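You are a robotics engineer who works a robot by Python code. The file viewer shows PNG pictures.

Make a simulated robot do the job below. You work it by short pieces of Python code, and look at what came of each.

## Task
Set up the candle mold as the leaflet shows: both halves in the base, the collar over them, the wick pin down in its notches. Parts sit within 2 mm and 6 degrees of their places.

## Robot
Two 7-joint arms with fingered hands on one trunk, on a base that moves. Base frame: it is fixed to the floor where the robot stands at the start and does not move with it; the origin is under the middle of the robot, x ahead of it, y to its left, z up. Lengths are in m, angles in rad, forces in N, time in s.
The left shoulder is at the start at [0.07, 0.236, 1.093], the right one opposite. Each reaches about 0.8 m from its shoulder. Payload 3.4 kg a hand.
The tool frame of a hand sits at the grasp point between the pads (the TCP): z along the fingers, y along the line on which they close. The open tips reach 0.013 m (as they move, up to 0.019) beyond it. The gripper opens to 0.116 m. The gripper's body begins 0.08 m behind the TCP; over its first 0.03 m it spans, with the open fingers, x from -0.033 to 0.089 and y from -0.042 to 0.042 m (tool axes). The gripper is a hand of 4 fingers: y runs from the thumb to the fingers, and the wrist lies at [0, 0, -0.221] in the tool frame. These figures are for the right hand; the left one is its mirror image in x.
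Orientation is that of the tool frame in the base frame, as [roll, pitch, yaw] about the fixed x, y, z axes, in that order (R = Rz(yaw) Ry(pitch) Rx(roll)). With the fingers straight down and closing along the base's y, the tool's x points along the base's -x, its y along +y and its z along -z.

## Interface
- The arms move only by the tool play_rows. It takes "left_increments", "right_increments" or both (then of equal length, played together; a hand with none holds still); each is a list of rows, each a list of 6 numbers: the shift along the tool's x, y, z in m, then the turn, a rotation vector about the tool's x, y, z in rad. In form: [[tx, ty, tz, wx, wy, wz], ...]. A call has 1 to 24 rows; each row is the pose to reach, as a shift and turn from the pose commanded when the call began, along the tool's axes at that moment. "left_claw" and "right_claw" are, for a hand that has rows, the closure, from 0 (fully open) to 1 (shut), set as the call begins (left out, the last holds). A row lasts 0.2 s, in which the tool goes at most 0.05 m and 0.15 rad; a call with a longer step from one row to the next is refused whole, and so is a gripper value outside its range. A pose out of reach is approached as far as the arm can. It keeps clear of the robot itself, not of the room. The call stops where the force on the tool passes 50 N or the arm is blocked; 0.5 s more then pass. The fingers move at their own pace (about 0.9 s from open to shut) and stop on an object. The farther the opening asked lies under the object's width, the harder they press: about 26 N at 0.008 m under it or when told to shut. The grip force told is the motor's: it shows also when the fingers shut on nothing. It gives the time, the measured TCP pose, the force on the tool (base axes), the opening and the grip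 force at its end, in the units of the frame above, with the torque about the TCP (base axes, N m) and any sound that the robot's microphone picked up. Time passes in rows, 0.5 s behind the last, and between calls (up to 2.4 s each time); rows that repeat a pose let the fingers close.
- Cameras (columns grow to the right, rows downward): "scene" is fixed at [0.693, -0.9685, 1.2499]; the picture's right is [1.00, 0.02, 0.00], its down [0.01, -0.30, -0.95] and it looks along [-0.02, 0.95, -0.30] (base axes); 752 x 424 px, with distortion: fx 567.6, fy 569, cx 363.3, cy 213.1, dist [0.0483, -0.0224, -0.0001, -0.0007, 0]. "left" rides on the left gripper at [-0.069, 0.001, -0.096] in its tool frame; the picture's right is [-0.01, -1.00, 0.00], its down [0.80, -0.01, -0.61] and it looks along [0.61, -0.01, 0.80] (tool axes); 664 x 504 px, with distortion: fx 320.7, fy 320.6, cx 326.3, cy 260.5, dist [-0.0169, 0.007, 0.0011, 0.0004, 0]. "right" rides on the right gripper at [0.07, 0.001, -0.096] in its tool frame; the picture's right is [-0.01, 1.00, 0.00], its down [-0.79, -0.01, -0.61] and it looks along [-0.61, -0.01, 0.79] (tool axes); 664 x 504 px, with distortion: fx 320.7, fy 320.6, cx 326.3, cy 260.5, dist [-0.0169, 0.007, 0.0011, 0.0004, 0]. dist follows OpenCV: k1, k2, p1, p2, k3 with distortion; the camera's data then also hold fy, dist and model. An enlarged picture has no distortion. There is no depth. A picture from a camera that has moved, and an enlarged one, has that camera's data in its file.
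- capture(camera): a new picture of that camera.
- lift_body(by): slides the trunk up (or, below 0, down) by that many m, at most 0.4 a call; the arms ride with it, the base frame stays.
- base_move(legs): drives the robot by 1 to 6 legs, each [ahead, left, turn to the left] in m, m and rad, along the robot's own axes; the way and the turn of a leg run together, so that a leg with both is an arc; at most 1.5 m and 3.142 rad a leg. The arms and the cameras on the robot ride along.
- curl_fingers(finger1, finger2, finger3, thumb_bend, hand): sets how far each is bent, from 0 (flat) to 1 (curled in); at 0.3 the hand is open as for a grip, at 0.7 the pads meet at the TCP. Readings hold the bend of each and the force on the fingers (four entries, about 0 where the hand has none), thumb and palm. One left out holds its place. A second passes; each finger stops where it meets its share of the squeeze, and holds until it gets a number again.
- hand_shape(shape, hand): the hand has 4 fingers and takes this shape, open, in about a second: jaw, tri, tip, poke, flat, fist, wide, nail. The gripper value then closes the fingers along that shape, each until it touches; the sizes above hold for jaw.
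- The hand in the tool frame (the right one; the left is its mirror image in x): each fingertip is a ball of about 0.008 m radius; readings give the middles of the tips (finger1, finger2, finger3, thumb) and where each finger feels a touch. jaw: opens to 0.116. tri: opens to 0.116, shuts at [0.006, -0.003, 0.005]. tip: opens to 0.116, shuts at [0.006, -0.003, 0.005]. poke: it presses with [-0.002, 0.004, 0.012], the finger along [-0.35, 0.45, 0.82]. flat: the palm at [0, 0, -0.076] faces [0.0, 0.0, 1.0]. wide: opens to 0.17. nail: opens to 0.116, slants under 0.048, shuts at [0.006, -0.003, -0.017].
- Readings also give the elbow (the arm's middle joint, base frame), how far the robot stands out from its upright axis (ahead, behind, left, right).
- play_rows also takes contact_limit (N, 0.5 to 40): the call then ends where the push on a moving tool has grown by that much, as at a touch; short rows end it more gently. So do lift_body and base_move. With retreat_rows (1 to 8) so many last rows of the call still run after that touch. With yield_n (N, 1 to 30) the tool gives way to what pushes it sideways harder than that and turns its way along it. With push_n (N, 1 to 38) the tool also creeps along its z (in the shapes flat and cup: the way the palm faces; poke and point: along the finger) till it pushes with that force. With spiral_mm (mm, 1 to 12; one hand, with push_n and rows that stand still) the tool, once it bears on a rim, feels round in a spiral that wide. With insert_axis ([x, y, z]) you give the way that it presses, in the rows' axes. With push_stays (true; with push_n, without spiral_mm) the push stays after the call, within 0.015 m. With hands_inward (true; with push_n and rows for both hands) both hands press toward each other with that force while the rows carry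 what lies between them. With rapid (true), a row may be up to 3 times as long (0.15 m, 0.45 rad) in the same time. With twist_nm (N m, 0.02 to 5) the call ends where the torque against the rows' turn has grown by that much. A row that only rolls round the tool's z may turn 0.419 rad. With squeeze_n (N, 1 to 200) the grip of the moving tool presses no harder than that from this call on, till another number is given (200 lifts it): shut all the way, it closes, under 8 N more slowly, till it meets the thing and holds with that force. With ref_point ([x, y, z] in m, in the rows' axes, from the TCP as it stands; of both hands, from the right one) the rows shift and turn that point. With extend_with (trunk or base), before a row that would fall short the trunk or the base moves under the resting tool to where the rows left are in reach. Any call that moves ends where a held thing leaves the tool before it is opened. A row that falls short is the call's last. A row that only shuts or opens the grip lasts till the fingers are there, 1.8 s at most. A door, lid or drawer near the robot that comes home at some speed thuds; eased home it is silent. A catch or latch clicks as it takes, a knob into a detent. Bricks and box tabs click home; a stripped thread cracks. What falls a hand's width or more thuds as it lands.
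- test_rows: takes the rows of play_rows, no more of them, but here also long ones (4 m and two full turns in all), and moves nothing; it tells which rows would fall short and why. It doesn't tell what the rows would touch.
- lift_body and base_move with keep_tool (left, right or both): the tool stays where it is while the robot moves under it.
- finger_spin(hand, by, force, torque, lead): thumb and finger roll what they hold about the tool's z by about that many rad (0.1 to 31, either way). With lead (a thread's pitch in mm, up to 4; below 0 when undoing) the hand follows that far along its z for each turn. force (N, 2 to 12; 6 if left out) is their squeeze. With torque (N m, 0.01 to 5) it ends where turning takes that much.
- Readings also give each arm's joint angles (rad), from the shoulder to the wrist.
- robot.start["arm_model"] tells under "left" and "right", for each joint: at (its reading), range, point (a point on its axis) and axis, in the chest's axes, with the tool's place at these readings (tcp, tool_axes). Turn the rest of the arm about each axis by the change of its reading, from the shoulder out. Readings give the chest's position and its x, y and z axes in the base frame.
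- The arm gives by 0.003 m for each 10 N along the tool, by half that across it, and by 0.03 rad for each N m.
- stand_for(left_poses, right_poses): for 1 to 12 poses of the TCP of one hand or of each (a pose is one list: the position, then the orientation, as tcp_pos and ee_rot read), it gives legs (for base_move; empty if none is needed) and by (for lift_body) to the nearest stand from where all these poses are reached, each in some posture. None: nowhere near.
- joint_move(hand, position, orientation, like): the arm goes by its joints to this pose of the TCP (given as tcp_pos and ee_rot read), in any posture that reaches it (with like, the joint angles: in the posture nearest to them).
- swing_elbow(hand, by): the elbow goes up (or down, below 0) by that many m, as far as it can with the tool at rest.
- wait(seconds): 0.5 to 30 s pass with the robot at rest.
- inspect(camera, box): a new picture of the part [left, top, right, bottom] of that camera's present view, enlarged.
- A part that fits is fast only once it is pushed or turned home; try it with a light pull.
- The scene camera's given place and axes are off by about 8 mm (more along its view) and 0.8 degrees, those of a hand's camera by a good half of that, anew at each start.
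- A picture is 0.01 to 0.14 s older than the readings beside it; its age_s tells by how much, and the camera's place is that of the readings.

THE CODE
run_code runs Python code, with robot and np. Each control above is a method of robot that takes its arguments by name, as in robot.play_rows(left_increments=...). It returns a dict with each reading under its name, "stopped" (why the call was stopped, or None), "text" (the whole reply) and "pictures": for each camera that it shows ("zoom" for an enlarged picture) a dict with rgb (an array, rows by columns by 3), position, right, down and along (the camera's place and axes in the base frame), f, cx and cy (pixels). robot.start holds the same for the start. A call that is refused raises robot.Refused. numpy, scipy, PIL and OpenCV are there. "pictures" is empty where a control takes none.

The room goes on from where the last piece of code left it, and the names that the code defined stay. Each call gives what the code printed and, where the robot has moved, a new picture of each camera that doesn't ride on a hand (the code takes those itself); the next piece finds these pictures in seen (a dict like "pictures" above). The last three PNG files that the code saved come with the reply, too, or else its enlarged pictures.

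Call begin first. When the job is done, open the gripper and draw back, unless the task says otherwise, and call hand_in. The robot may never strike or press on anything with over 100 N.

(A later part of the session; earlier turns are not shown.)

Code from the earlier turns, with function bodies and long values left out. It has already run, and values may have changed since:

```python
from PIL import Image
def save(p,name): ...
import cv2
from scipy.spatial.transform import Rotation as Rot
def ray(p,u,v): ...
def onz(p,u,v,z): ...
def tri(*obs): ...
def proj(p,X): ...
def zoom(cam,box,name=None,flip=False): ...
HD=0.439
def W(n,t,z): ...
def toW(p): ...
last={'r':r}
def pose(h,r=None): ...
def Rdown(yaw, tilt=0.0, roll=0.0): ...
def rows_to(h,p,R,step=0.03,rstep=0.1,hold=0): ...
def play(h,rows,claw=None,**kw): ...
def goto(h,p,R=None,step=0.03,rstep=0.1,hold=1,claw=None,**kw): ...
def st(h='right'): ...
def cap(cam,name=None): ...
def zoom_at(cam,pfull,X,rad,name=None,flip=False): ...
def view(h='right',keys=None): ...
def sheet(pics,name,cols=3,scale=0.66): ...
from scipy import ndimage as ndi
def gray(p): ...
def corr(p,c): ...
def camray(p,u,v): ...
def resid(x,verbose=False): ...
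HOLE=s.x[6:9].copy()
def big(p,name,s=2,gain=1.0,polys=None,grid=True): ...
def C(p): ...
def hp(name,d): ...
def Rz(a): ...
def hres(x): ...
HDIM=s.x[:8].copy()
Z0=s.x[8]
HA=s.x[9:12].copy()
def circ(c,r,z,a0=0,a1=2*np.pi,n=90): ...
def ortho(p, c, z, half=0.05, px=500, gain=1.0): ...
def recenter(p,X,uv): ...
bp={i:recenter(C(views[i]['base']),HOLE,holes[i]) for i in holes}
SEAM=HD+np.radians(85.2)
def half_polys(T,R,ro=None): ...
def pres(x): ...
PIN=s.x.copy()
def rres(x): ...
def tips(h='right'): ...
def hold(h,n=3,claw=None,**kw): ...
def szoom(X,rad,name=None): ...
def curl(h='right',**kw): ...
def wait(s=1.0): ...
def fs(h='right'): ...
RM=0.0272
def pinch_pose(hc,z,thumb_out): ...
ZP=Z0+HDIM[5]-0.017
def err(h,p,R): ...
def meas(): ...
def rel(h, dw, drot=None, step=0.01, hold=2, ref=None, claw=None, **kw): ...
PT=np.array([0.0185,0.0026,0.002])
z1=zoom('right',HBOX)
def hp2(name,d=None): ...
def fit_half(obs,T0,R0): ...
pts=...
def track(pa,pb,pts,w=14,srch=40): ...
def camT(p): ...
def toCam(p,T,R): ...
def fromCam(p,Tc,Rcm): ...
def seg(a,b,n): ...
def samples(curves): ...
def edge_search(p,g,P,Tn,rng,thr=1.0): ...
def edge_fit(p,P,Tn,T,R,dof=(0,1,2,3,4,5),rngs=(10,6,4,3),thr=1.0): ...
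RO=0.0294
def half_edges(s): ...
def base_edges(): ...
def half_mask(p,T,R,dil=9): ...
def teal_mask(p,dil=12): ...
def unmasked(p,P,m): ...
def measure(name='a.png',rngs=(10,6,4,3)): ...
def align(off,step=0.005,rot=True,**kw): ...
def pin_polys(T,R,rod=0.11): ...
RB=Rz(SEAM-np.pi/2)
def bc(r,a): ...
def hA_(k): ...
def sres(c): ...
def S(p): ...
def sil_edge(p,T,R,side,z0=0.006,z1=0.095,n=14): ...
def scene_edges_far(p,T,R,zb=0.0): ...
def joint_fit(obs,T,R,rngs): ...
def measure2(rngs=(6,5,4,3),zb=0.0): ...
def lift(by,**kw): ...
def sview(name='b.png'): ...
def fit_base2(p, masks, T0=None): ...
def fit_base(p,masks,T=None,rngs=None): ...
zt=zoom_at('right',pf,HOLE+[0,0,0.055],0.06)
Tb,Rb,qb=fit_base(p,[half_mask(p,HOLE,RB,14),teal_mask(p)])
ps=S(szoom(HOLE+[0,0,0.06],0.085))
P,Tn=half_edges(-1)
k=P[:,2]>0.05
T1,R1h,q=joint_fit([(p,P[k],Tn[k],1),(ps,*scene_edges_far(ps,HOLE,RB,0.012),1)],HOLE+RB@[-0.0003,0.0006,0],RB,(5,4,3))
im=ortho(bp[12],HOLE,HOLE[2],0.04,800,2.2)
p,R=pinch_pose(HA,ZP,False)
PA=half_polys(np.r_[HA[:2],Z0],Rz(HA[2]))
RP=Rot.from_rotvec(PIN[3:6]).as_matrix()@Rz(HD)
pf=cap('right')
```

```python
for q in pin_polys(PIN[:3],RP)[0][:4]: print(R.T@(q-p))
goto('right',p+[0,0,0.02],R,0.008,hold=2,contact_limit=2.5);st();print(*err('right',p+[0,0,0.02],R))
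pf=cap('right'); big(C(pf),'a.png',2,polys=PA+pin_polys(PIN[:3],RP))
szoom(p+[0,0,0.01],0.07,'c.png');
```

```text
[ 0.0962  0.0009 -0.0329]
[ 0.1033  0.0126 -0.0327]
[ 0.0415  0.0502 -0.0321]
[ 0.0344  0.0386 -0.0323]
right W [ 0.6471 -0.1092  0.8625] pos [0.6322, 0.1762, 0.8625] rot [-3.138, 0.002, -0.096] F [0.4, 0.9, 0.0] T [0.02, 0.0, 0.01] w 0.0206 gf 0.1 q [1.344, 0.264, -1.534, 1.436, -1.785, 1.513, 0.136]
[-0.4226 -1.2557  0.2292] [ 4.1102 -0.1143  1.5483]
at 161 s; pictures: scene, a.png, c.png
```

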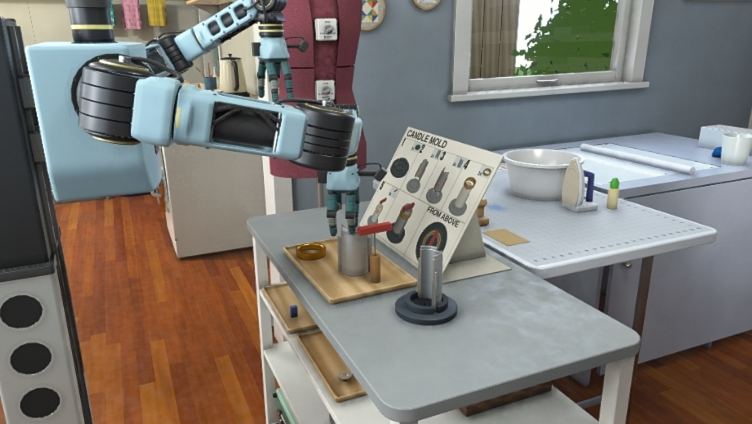

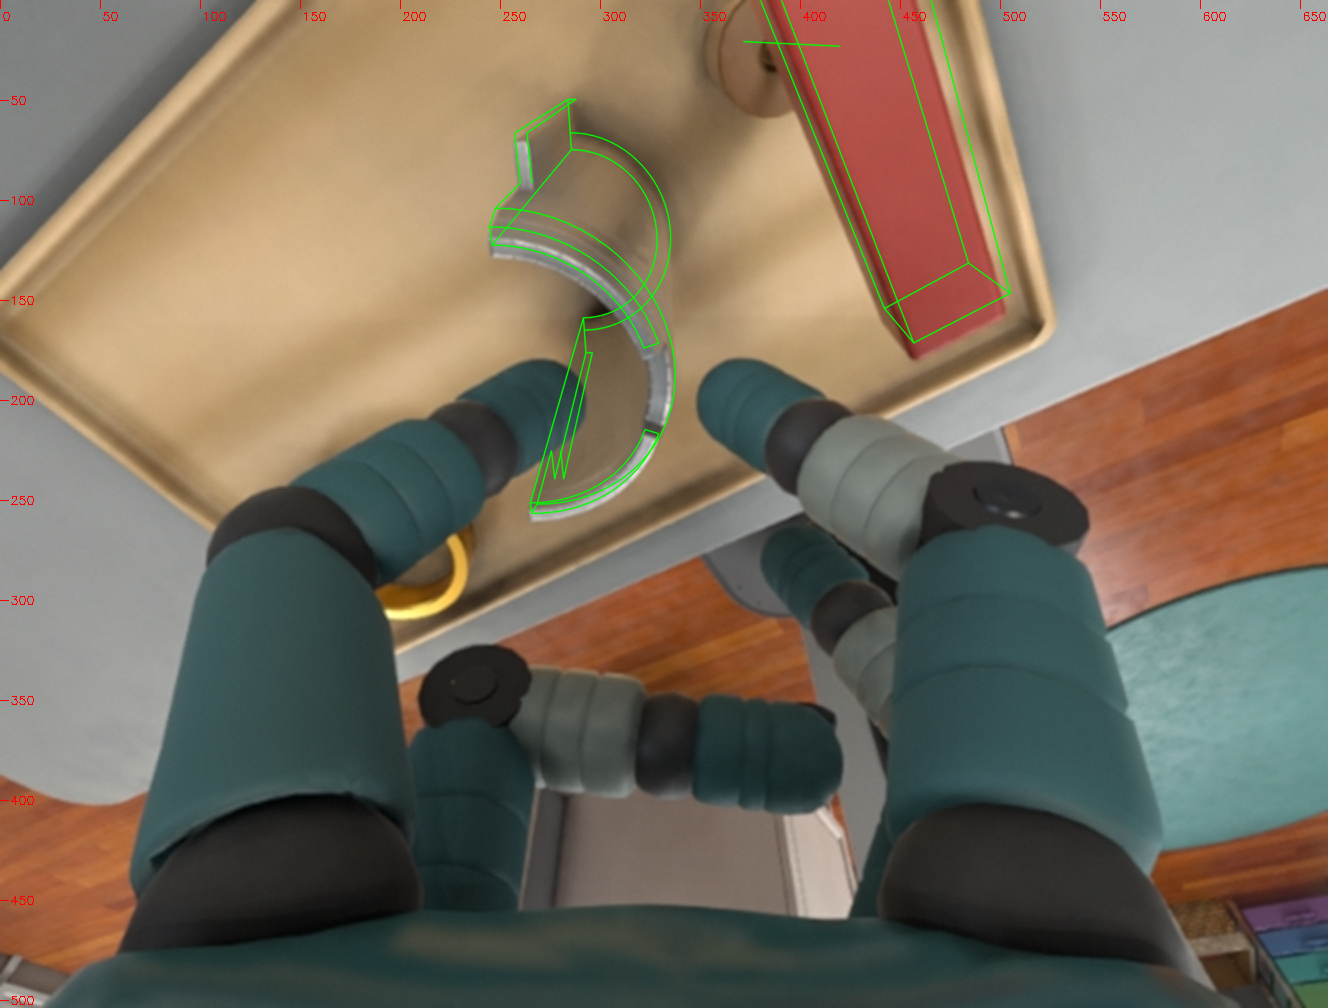

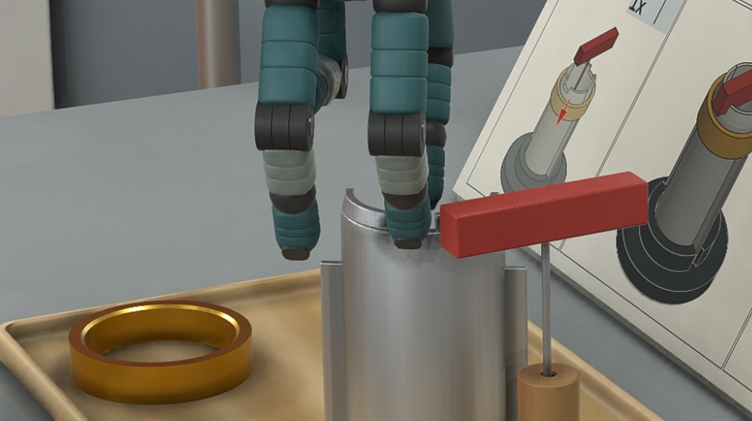

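```python
play('right',[[-0.001,0,0.004*(i+1),0,0,0] for i in range(5)]+[[-0.001,0,0.02,0,0,0]]*2,contact_limit=2.5);st();fs()
zA=zoom('right',[257,130,397,236]); big(C(zA),'b.png',1,polys=PA)
zpre=zoom('right',[127,30,427,290],'a.png')
szoom(p+[0,0,0.0],0.07,'c.png');
```

```text
right W [ 0.6469 -0.1076  0.8439] pos [0.6313, 0.1776, 0.8439] rot [-3.138, 0.002, -0.096] F [0.0, 0.0, -0.1] T [0.01, 0.01, -0.03] w 0.0206 gf 0.1 q [1.314, 0.255, -1.555, 1.412, -1.808, 1.478, 0.127]
tips [[0.0193, 0.0147, 0.0051], [-0.019, 0.0305, 0.0047], [-0.0188, 0.0206, -0.0427], [0.0194, -0.0202, 0.0052]] bend [0.65, 0.55, 1.0, 0.62] ff [0.0, 0.0, 0.0, 0.0, 0.0, 0.0] w 0.0206 gf 0.1 meanF [-0.22, 0.4, 0.05]
at 163 s; pictures: scene, b.png, a.png, c.png
```

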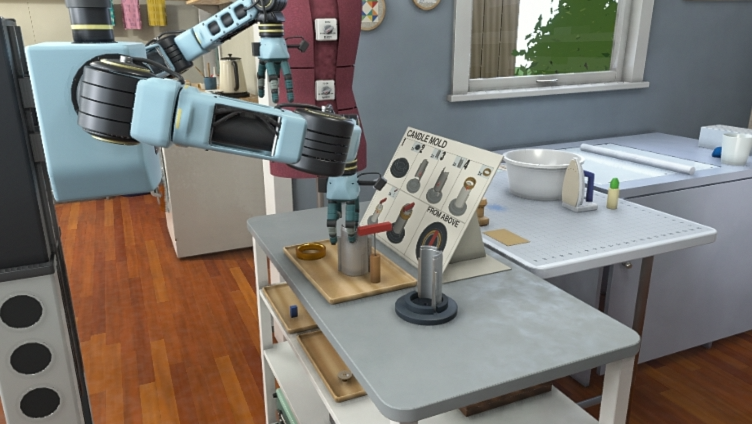

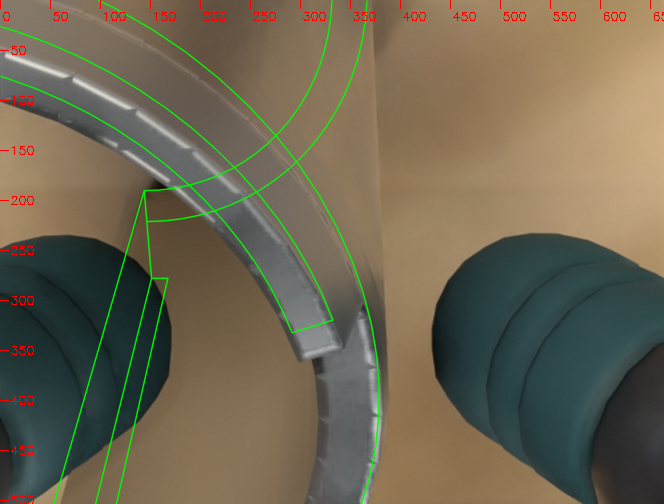

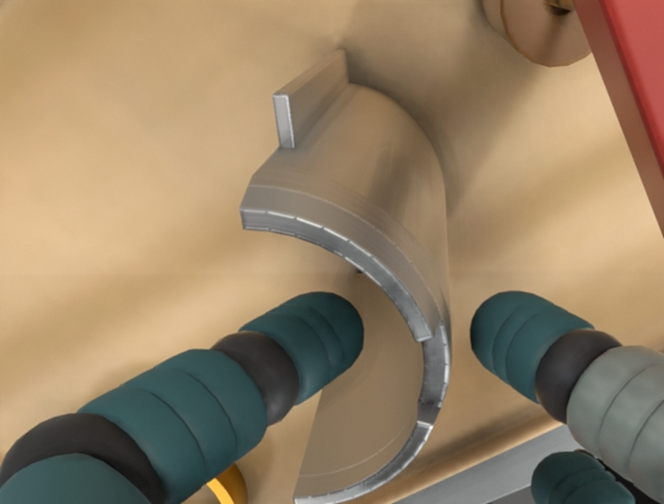

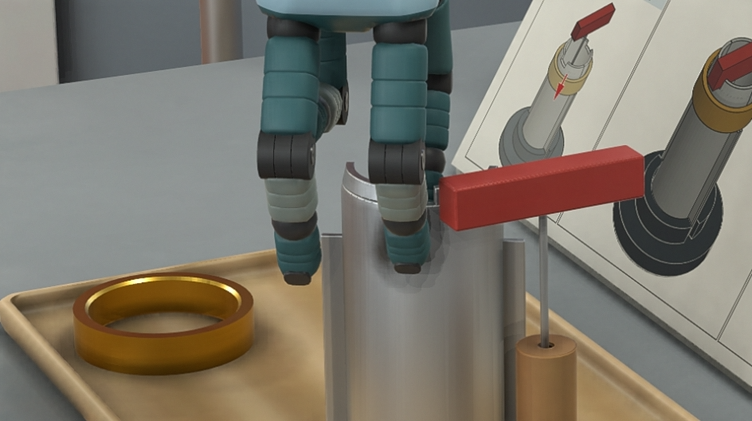

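```python
ptsA={'ti+':(243,228),'to+':(241,208),'fs+':(274,96),'fb+':(287,94),'rt+':(295,147),'bb+':(345,48),'rb+':(349,82),'ni+':(420,341),'no+':(431,337),'ti-':(297,497)}
pz=C(zpre);T,Rh,res=fit_half([(pz,ptsA)],np.r_[HA[:2],Z0],Rz(HA[2]));print(np.round(res,1))
T,Rh,q=edge_fit(pz,*half_edges(1),T,Rh,rngs=(4,3));print(q)
p1,R1=pose('right');print('wall in tool',R1.T@(T+Rh@[RM,0,HDIM[5]-0.017]-p1),np.degrees(Rot.from_matrix((R1@np.array([[0,1,0],[1,0,0],[0,0,-1.]])).T@Rh).as_rotvec()),T-np.r_[HA[:2],Z0])
# where the fingertips sat on the first half, in its own frame
Tc,Rc=toCam(C(z1),*fit_half([(C(z1),pts)],HOLE+[0,0,0.07],RB)[:2]);Tw,Rw=fromCam(pz,Tc,Rc)
print('first half: pinch point in half frame',Rw.T@(p1+R1@(PT+[0,0.005,-0.001])-Tw))
big(pz,'a.png',2,polys=half_polys(T,Rh))
```

```text
[ 1.8  0.2 -0.1  0.2 -1.1 -1.6 -0.3  0.2 -1.   2.   1.2 -0.7 -0.1  0.8 -1.6 -2.7  5.7  1.2 -0.8 -0.3]
(0.5, 113, 122)
wall in tool [0.0174 0.0029 0.0037] [ 0.4772 -0.0467 -1.275 ] [-0.0007  0.0001 -0.    ]
first half: pinch point in half frame [0.0266 0.001  0.0962]
at 163 s; pictures: a.png
```

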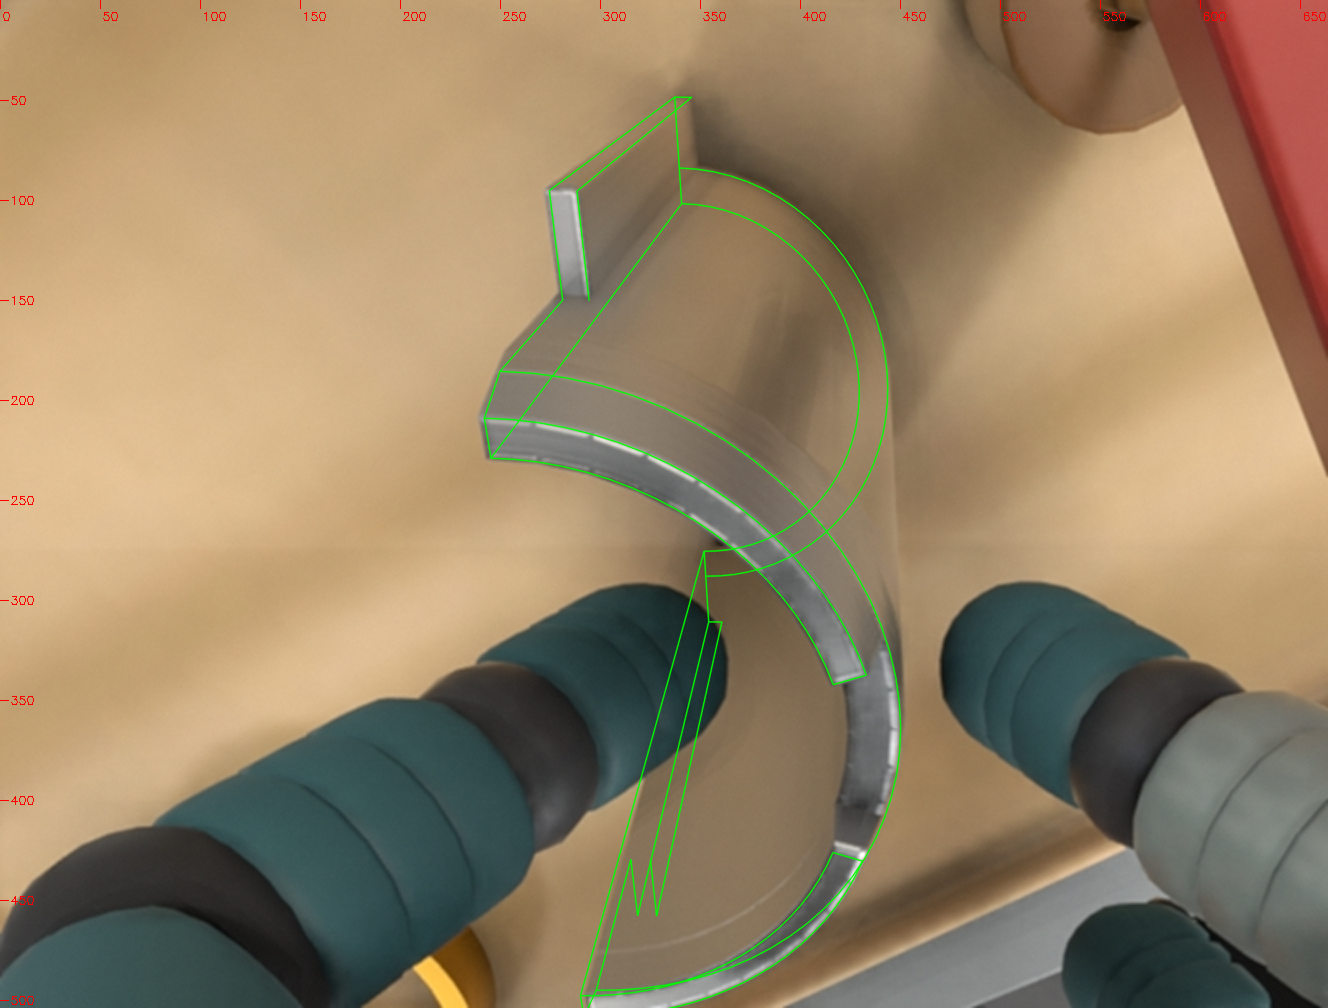

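```python
play('right',[[-0.001,0,0.0005,0,0,0]]*3)
curl(finger1=0.665,thumb_bend=0.69);wait(0.6);fs()
za=zoom('right',[127,30,427,290])
curl(finger1=0.73,thumb_bend=0.80);wait(1.0);st();fs()
zb=zoom('right',[127,30,427,290]);sheet([za,zb],'a.png',2,1.0)
szoom(p+[0,0,-0.03],0.08,'c.png');
```

```text
curl {'finger1': 0.665, 'thumb_bend': 0.69} tips [[0.0192, 0.0137, 0.0051], [-0.019, 0.0305, 0.0047], [-0.0188, 0.0206, -0.0427], [0.0189, -0.0085, 0.0054]] bend [0.66, 0.55, 1.0, 0.7] ff [0.1, 0.0, 0.0, 0.0, 0.1, 0.0] w 0.0082 gf 0.2
tips [[0.0192, 0.0137, 0.0051], [-0.019, 0.0305, 0.0047], [-0.0188, 0.0206, -0.0427], [0.0189, -0.0085, 0.0054]] bend [0.66, 0.55, 1.0, 0.7] ff [0.1, 0.0, 0.0, 0.0, 0.1, 0.0] w 0.0079 gf 0.0 meanF [0.14, 0.14, 0.15]
curl {'finger1': 0.73, 'thumb_bend': 0.8} tips [[0.0189, 0.018, 0.0064], [-0.019, 0.0305, 0.0047], [-0.0188, 0.0206, -0.0427], [0.0191, 0.0059, -0.0041]] bend [0.62, 0.55, 1.0, 0.82] ff [12.3, 0.0, 0.0, 0.0, 12.3, 0.0] w 0.0009 gf 11.9
right W [ 0.6467 -0.1068  0.8409] pos [0.6308, 0.1782, 0.8409] rot [-3.139, 0.002, -0.096] F [0.1, 0.6, 0.1] T [-0.03, 0.05, -0.02] w 0.0009 gf 12.5 q [1.312, 0.253, -1.557, 1.412, -1.81, 1.477, 0.131]
tips [[0.0189, 0.018, 0.0064], [-0.019, 0.0305, 0.0047], [-0.0188, 0.0206, -0.0427], [0.0191, 0.0059, -0.0041]] bend [0.62, 0.55, 1.0, 0.82] ff [12.4, 0.1, 0.0, 0.0, 12.3, 0.0] w 0.0009 gf 12.5 meanF [-0.07, 0.15, 0.06]
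at 168 s; pictures: scene, a.png, c.png
```

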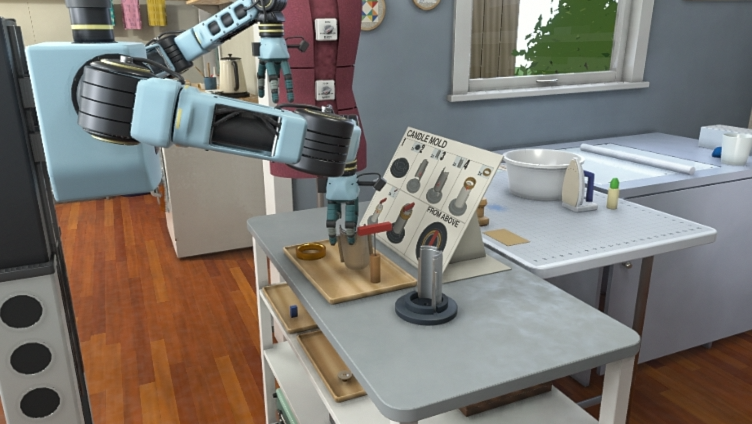

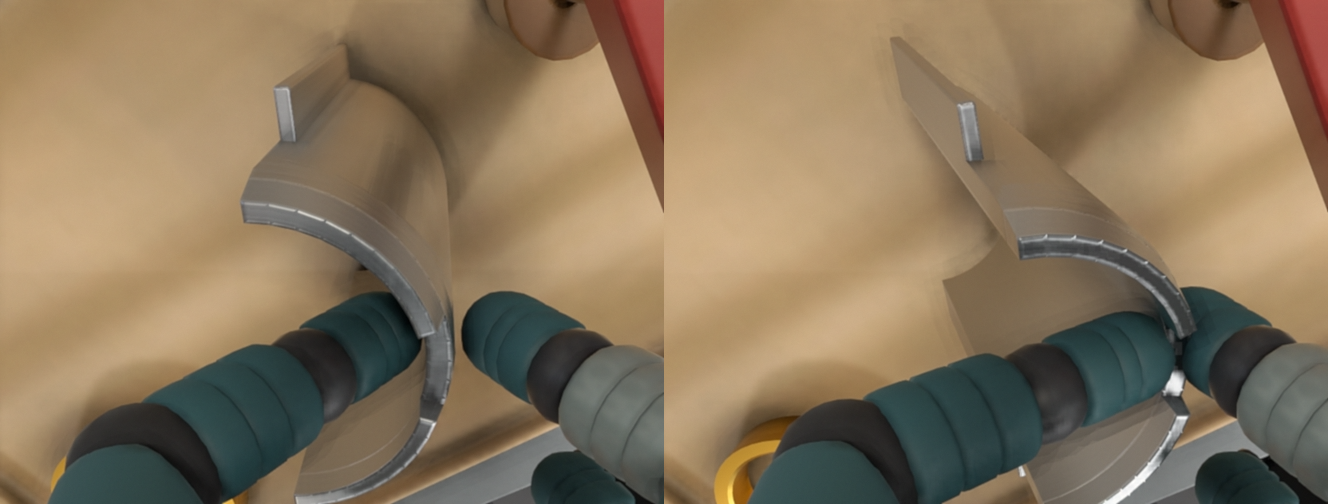

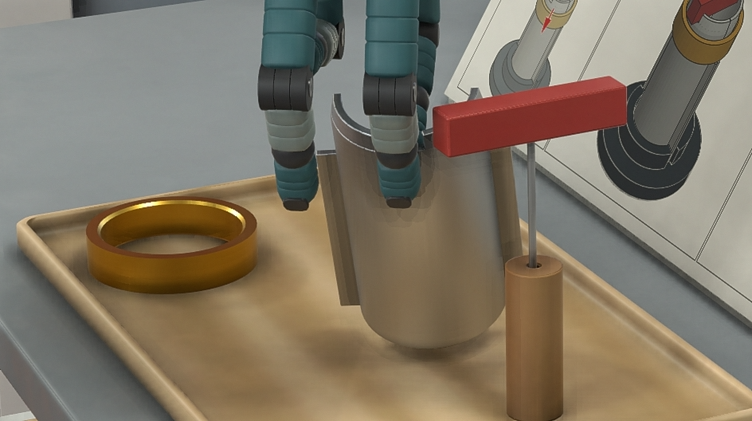

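```python
wait(1.5);fs();print(last['r']['right_touch'])
zb=zoom('right',[127,30,427,290]);big(zb,'a.png',2)
sb=szoom(p+[0,0,-0.04],0.07);big(sb,'b.png',2)
```

```text
tips [[0.0189, 0.018, 0.0064], [-0.019, 0.0305, 0.0047], [-0.0188, 0.0206, -0.0427], [0.0191, 0.0059, -0.0041]] bend [0.62, 0.55, 1.0, 0.82] ff [12.4, 0.1, 0.0, 0.0, 12.2, 0.0] w 0.0009 gf 12.3 meanF [0.12, 0.05, -0.02]
[[0.0193, 0.0141, 0.0049], None, None, [0.0191, 0.0098, 0.0003]]
at 169 s; pictures: scene, a.png, b.png
```

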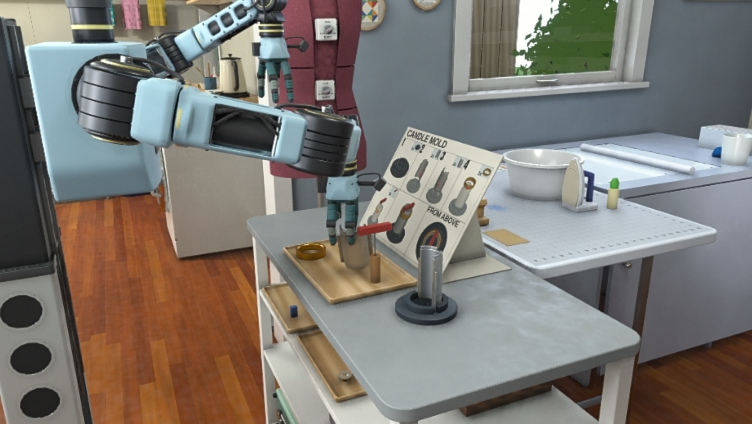

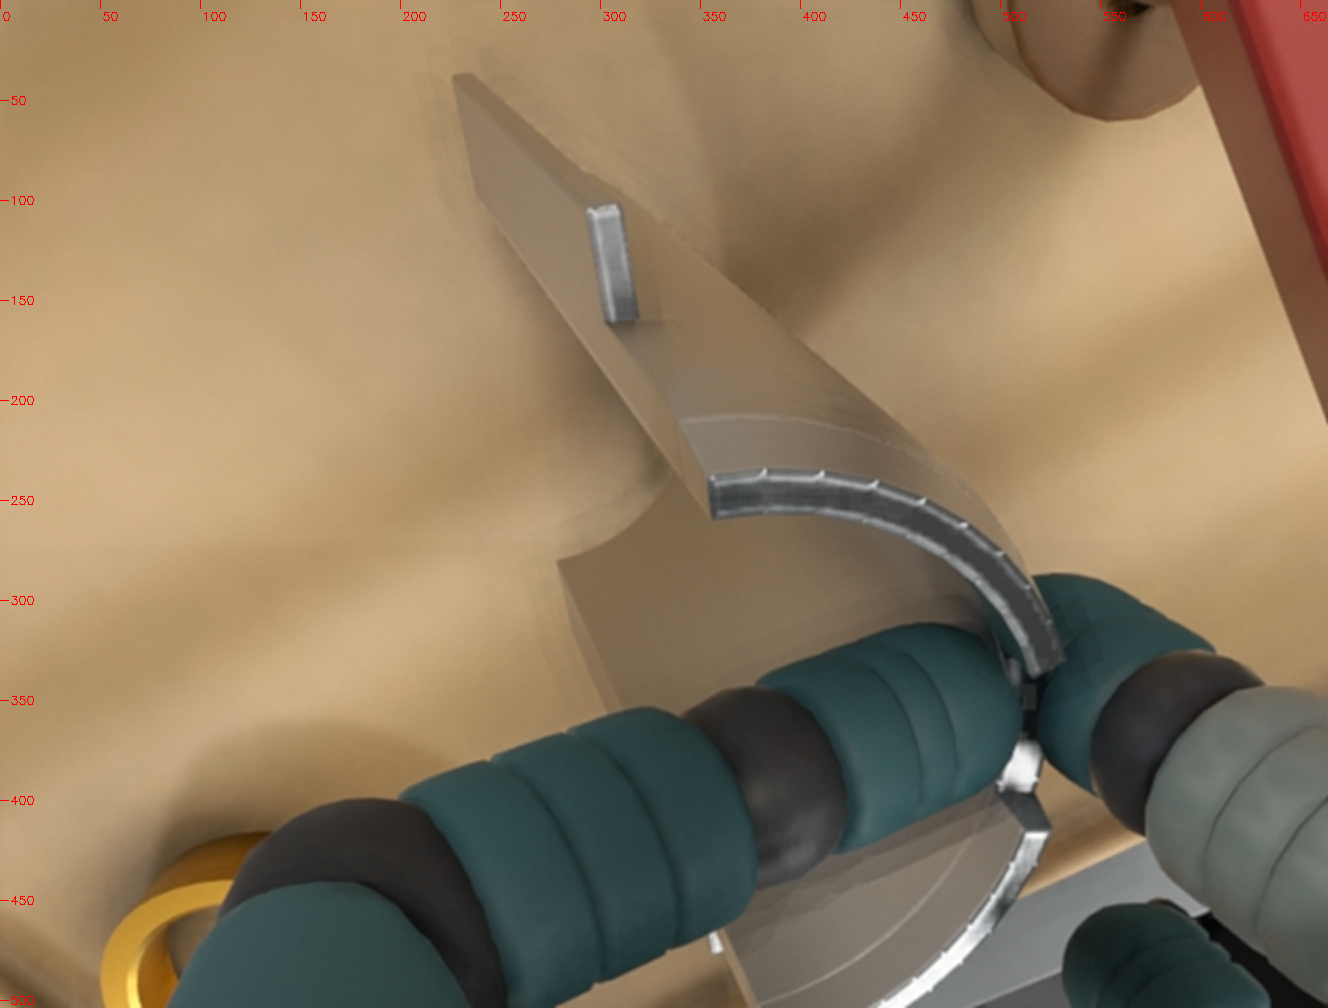

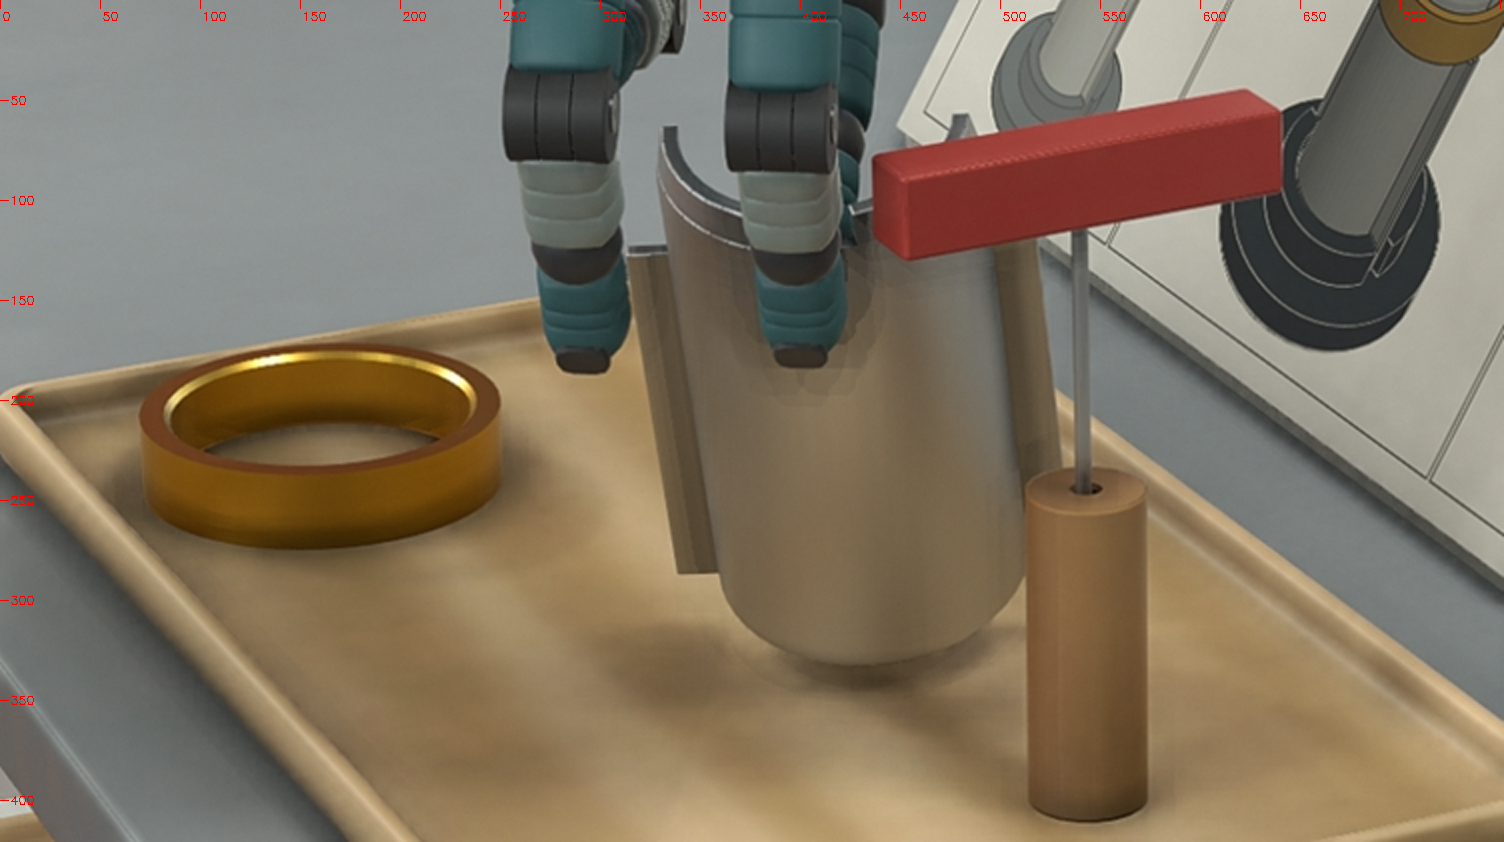

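```python
pb={'ti+':(356,259),'to+':(354,238),'fs+':(293,103),'fb+':(310,101),'rt+':(319,159),'bs+':(226,38),'bb+':(236,37),'bi-':(279,280),'ni+':(518,338),'no+':(532,330),'no-':(525,416),'ni-':(513,416)}
sp={'to-':(331,63.5),'ti-':(338,63),'fb-':(314,127),'bb-':(339,286.5),'to+':(484,57),'ti+':(477,57.5)}
R0=Rz(HA[2])@Rot.from_euler('y',0.4).as_matrix()
T,Rh,res=fit_half([(C(zb),pb),(S(sb),sp)],np.r_[HA[:2],Z0+0.01],R0);print(np.round(res,1))
print('T',Rz(HA[2]).T@(T-np.r_[HA[:2],Z0]),'rot',np.degrees(Rot.from_matrix(Rz(HA[2]).T@Rh).as_rotvec()),'lowest',(half_polys(T,Rh)[6][:,2]).min()-Z0)
p1,R1=pose('right');OFF=PT-np.array([0.019,0,0.0045])
for t in list(tips()[[0,3]])+[np.array(last['r']['right_touch'][i]) for i in (0,3)]: print(Rh.T@(p1+R1@(t+OFF)-T))
big(C(zb),'a.png',2,polys=half_polys(T,Rh))
```

```text
[ 0.4 -1.3 -0.2 -1.1  1.5  1.1 -0.5  1.2 -0.8  1.9  1.  -1.2  0.5 -1.1 -0.   0.3 -1.5 -3.7  0.8  0.3  1.2 -4.2 -1.5 -0.1 -1.5 -0.7 -1.1 -0.5 -1.9
 -1.   0.4 -2.1 -1.3 -1.  -1.8 -1.2]
T [-0.0237  0.0026  0.0148] rot [ 3.24   21.5802  2.6141] lowest 0.003895807228775139
[ 0.0365 -0.0017  0.0932]
[ 0.0214 -0.0004  0.0985]
[ 0.0323 -0.0011  0.0931]
[ 0.0266 -0.0008  0.0958]
at 169 s; pictures: a.png
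```

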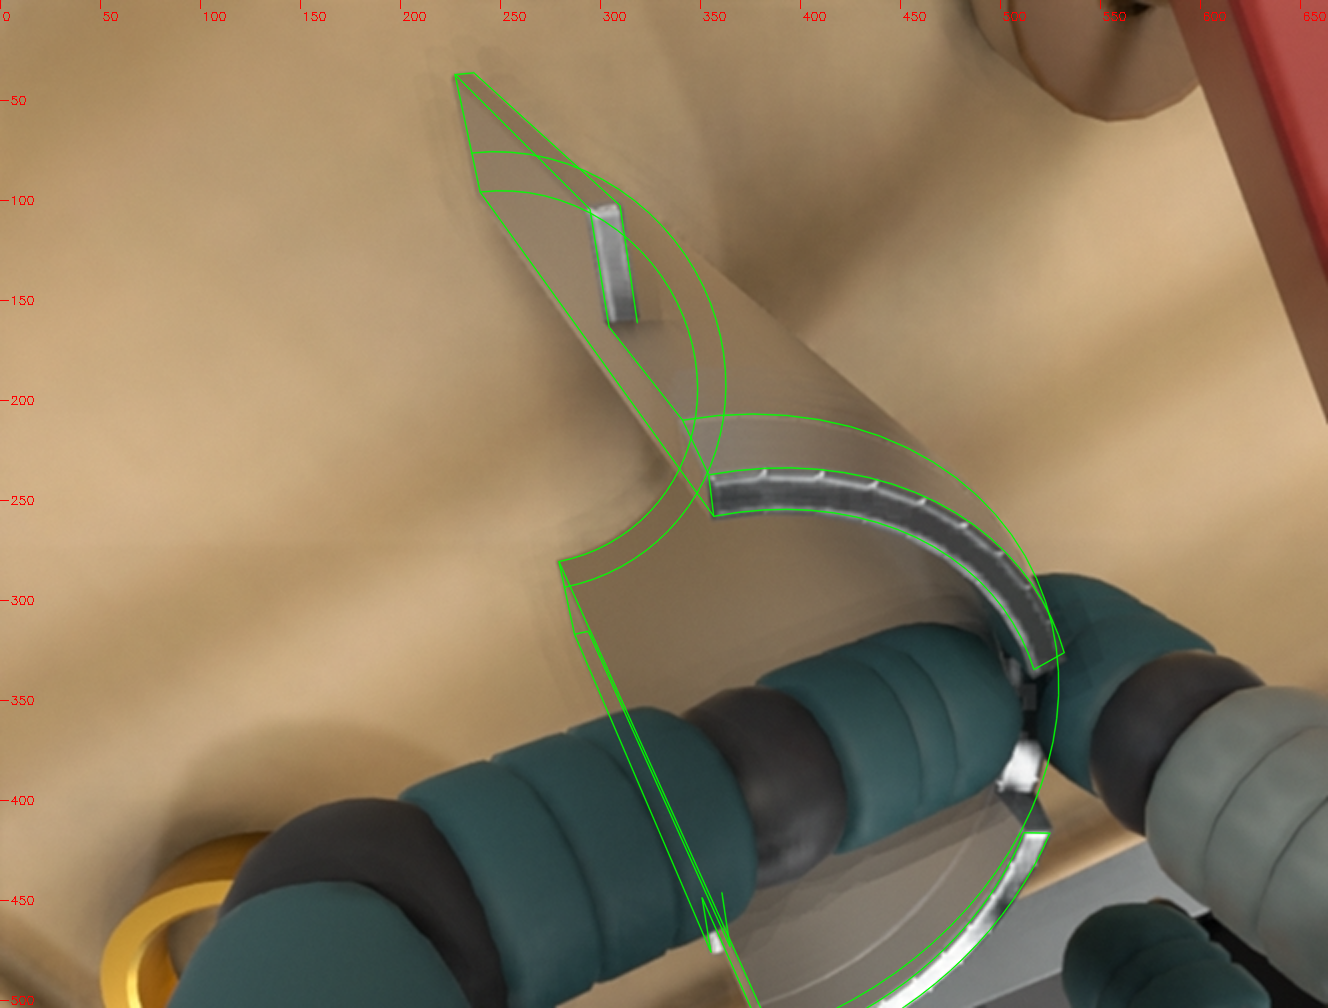

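```python
ABOX=[127,30,427,290]
curl(thumb_bend=0.785);za=zoom('right',ABOX)
curl(finger1=0.745);wait(0.5);fs();zb2=zoom('right',ABOX)
sheet([za,zb2],'a.png',2,1.0)
szoom(p+[0,0,-0.04],0.07,'b.png');
```

```text
curl {'thumb_bend': 0.785} tips [[0.0186, 0.0196, 0.0075], [-0.019, 0.0305, 0.0047], [-0.0188, 0.0206, -0.0427], [0.019, 0.0045, -0.0023]] bend [0.61, 0.55, 1.0, 0.79] ff [1.6, 0.0, 0.0, 0.1, 1.5, 0.0] w 0.0032 gf 1.6
curl {'finger1': 0.745} tips [[0.0188, 0.0154, 0.0059], [-0.019, 0.0305, 0.0047], [-0.0188, 0.0206, -0.0427], [0.019, 0.001, -0.0002]] bend [0.64, 0.55, 1.0, 0.77] ff [6.6, 0.0, 0.0, 0.1, 6.5, 0.1] w 0.0012 gf 6.8
tips [[0.0192, 0.019, 0.0072], [-0.019, 0.0305, 0.0047], [-0.0188, 0.0206, -0.0427], [0.0195, 0.0068, -0.0037]] bend [0.62, 0.55, 1.0, 0.82] ff [7.7, 0.1, 0.1, 0.0, 7.5, 0.1] w 0.0017 gf 7.6 meanF [0.3, -0.65, 0.02]
at 172 s; pictures: scene, a.png, b.png
```

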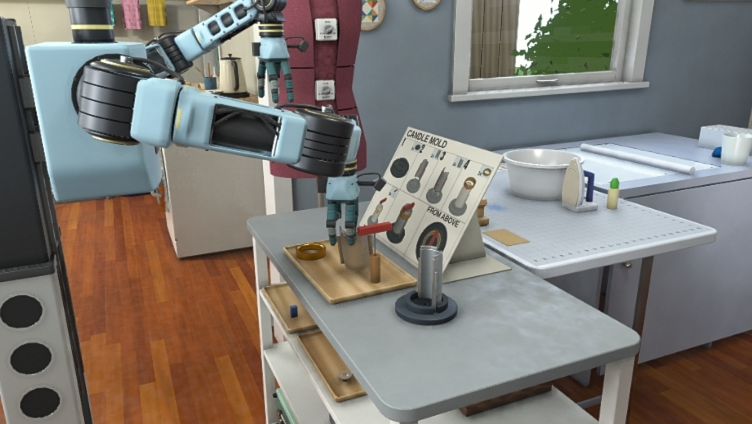

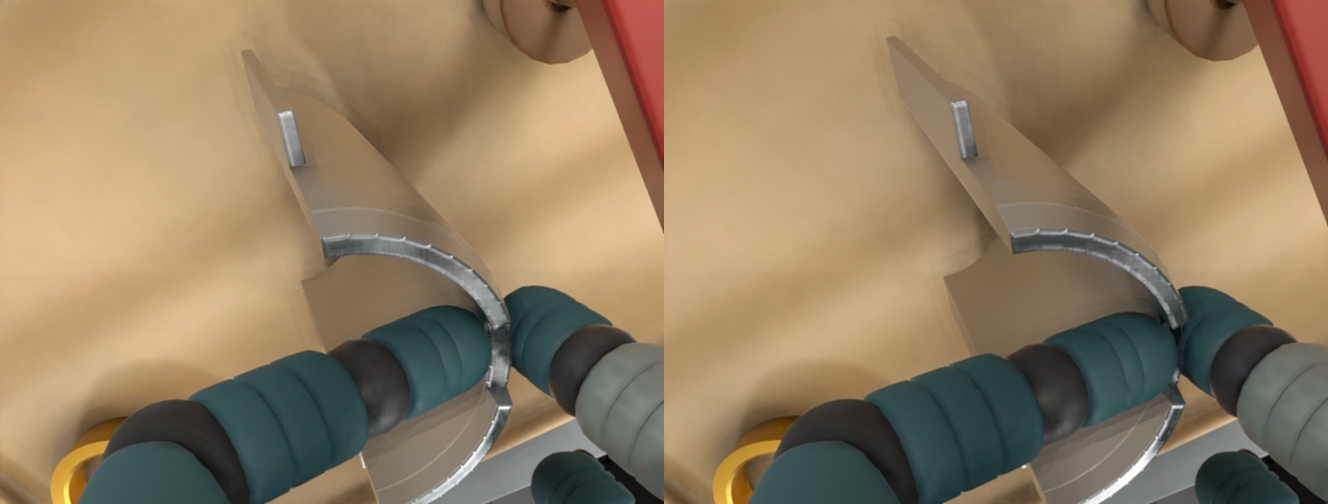

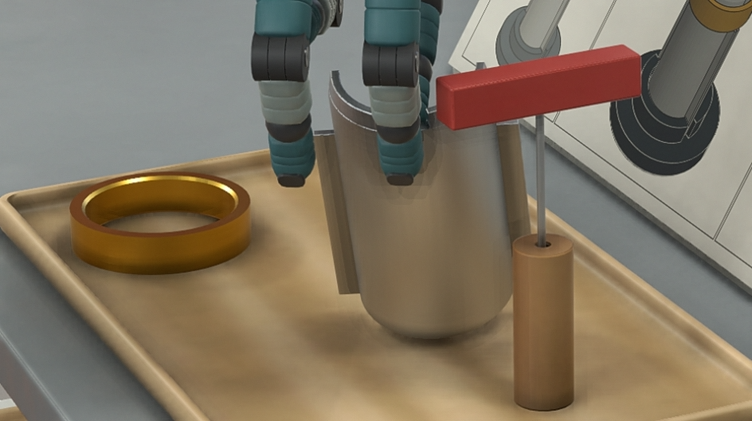

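```python
play('right',[[0,0,0.001*(i+1),0,0,0] for i in range(4)]+[[0,0,0.004,0,0,0]]*2,contact_limit=2.0);st();fs()
za=zoom('right',ABOX)
curl(thumb_bend=0.745,finger1=0.62);wait(0.6);fs();zb2=zoom('right',ABOX)
sheet([za,zb2],'a.png',2,1.0)
szoom(p+[0,0,-0.04],0.07,'b.png');
```

```text
STOPPED: stopped in row 6 (right hand): the force on the tool changed by as much as was asked; the commanded pose now lies on the row's line, as far along as the tool got
right W [ 0.646  -0.1072  0.8387] pos [0.6303, 0.1775, 0.8387] rot [-3.139, 0.0, -0.096] F [-0.3, -1.5, 2.0] T [-0.07, -0.03, 0.0] w 0.0013 gf 7.6 q [1.309, 0.253, -1.56, 1.408, -1.815, 1.471, 0.129]
tips [[0.0192, 0.019, 0.0072], [-0.019, 0.0305, 0.0047], [-0.0188, 0.0206, -0.0427], [0.0193, 0.0088, -0.0059]] bend [0.62, 0.55, 1.0, 0.85] ff [7.8, 0.1, 0.0, 0.1, 7.6, 0.0] w 0.0013 gf 7.6 meanF [-0.33, -1.12, 1.57]
curl {'thumb_bend': 0.745, 'finger1': 0.62} tips [[0.0183, 0.0203, 0.0049], [-0.019, 0.0305, 0.0047], [-0.0188, 0.0206, -0.0427], [0.0193, -0.0052, 0.0028]] bend [0.61, 0.55, 1.0, 0.72] ff [0.1, 0.0, 0.0, 0.0, 0.0, 0.1] w 0.0102 gf 0.1
tips [[0.0183, 0.0203, 0.0049], [-0.019, 0.0305, 0.0047], [-0.0188, 0.0206, -0.0427], [0.0188, -0.0036, 0.003]] bend [0.62, 0.55, 1.0, 0.73] ff [0.1, 0.0, 0.0, 0.0, 0.1, 0.1] w 0.0087 gf 0.1 meanF [-0.15, 0.22, -0.12]
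at 176 s; pictures: scene, a.png, b.png
```

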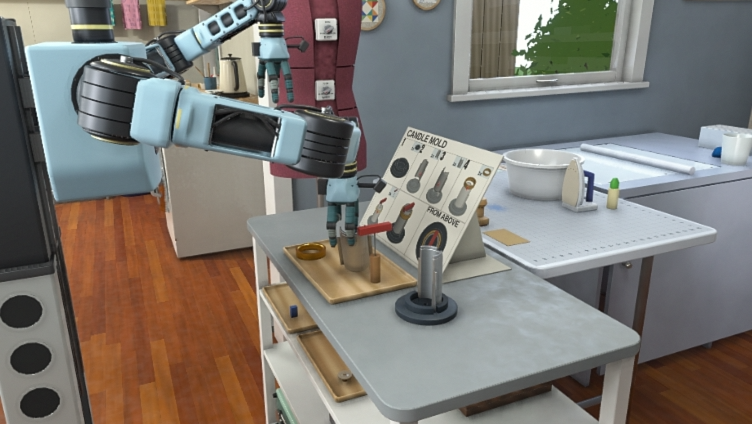

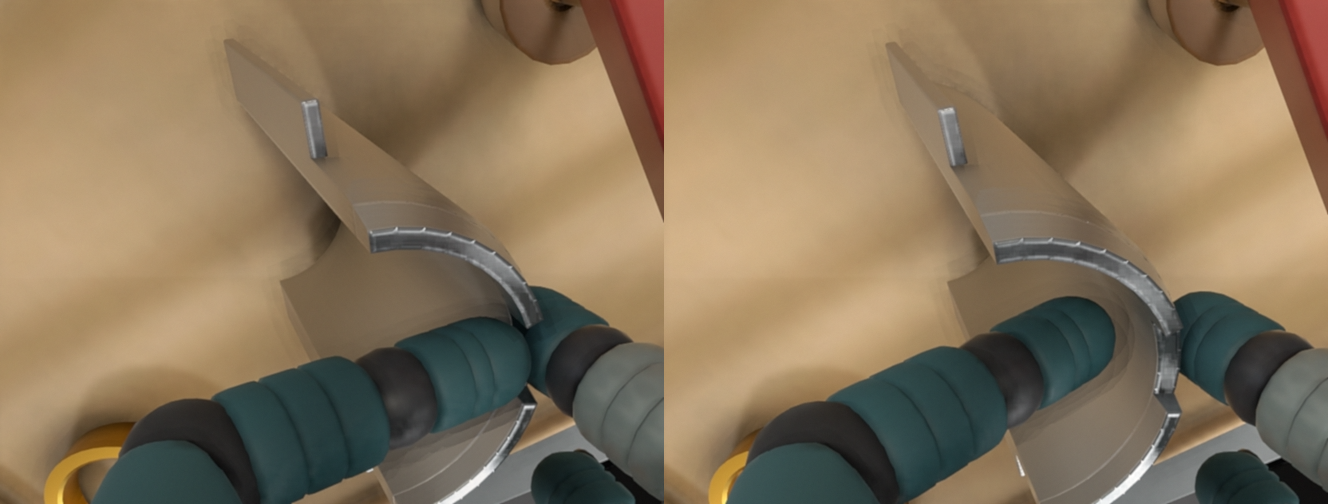

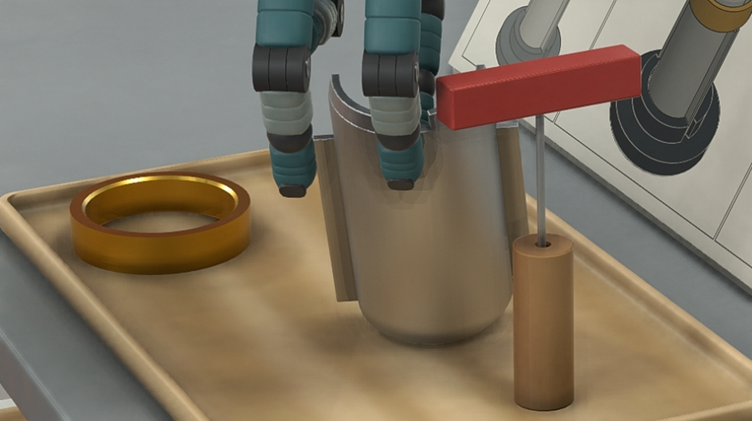

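```python
pb={'ti+':(333,262),'to+':(332,243),'fs+':(275,110),'fb+':(291,108),'rt+':(303,164),'bs+':(223,43),'bi-':(284,284),'ni+':(503,337),'no-':(516,415)}
T,Rh,res=fit_half([(C(zb2),pb)],T,Rh);print(np.round(res,1),np.degrees(Rot.from_matrix(Rz(HA[2]).T@Rh).as_rotvec()))
foot=half_polys(T,Rh)[6];lo=foot[foot[:,2].argmin()];p1,R1=pose('right');fm=T+Rh@[RO,0,0]
print('foot in tool',R1.T@(lo-p1),R1.T@(fm-p1),lo[2]-Z0)
d=R1.T@(fm-p1); mv=np.array([d[0]-0.0185,d[1]-0.002-(0.0026+0.0083),0]);print(mv)
n=16
play('right',[list(mv*0.55*(i+1)/n)+[0,0,0] for i in range(n)]+[list(mv*0.55)+[0,0,0]]*2);fs()
za=zoom('right',ABOX,'a.png');szoom(p+[0,0,-0.04],0.07,'b.png');
```

```text
[ 0.4  1.1 -2.3 -0.6  1.1 -0.2  0.2 -0.6 -0.5  1.8  0.8  0.1 -1.9 -0.3 -0.  -0.3  1.1 -0.6] [ 3.103  20.3029  4.2544]
foot in tool [ 0.0185 -0.0187  0.0892] [ 0.0244 -0.0185  0.089 ] -0.000733659296747291
[ 0.0059 -0.0314  0.    ]
tips [[0.0183, 0.0203, 0.0049], [-0.019, 0.0305, 0.0047], [-0.0188, 0.0206, -0.0427], [0.0196, -0.0028, 0.0014]] bend [0.62, 0.55, 1.0, 0.75] ff [0.1, 0.0, 0.1, 0.0, 0.2, 0.0] w 0.0078 gf 0.0 meanF [-0.06, 0.04, -0.2]
at 180 s; pictures: scene, a.png, b.png
```

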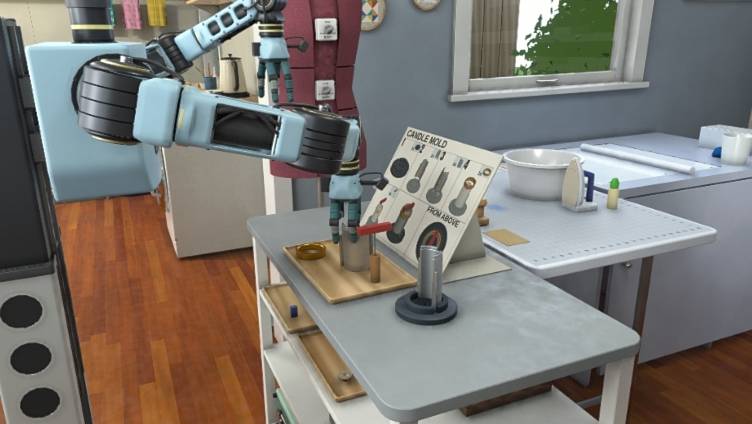

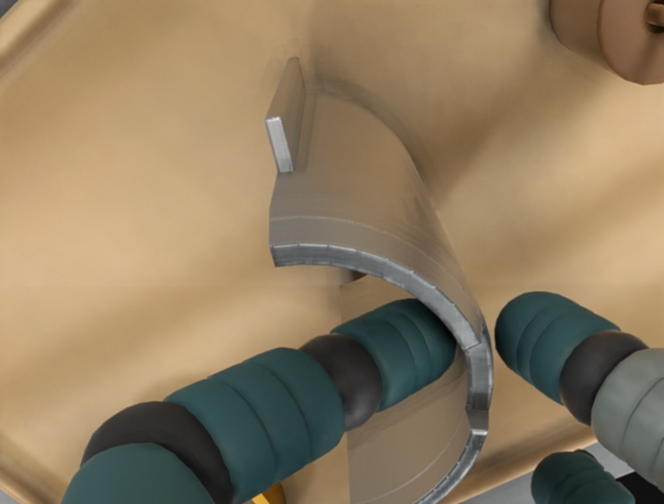

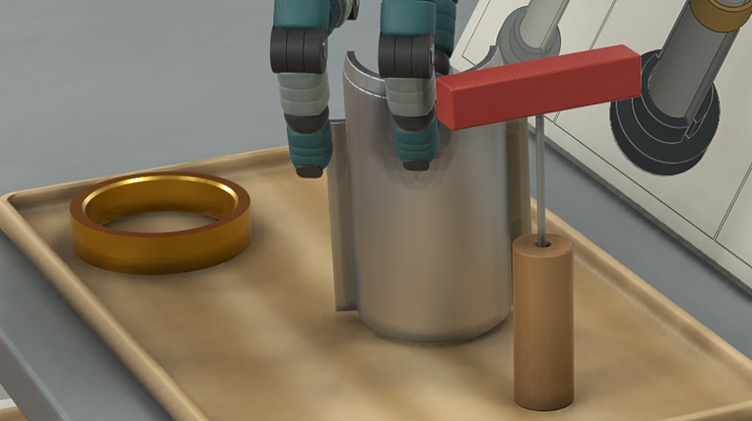

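```python
n=14
play('right',[list(mv*0.42*(i+1)/n)+[0,0,0] for i in range(n)]+[list(mv*0.42)+[0,0,0]]*2);fs()
curl(thumb_bend=0.66);wait(1.0);fs()
za=zoom('right',ABOX);big(za,'a.png',2);szoom(p+[0,0,-0.04],0.07,'b.png');
```

```text
tips [[0.0183, 0.0203, 0.0049], [-0.019, 0.0305, 0.0047], [-0.0188, 0.0206, -0.0427], [0.0196, -0.0028, 0.0014]] bend [0.62, 0.55, 1.0, 0.75] ff [0.0, 0.0, 0.0, 0.2, 0.2, 0.0] w 0.0079 gf 0.8 meanF [-0.23, 0.03, -0.09]
curl {'thumb_bend': 0.66} tips [[0.0183, 0.0203, 0.0049], [-0.019, 0.0305, 0.0047], [-0.0188, 0.0206, -0.0427], [0.019, -0.0137, 0.005]] bend [0.62, 0.55, 1.0, 0.66] ff [0.0, 0.0, 0.0, 0.1, 0.0, 0.0] w 0.0183 gf 0.1
tips [[0.0183, 0.0203, 0.0049], [-0.019, 0.0305, 0.0047], [-0.0188, 0.0206, -0.0427], [0.019, -0.0137, 0.005]] bend [0.62, 0.55, 1.0, 0.66] ff [0.0, 0.0, 0.0, 0.0, 0.0, 0.1] w 0.0183 gf 0.1 meanF [-0.27, 0.0, -0.19]
at 185 s; pictures: scene, a.png, b.png
```

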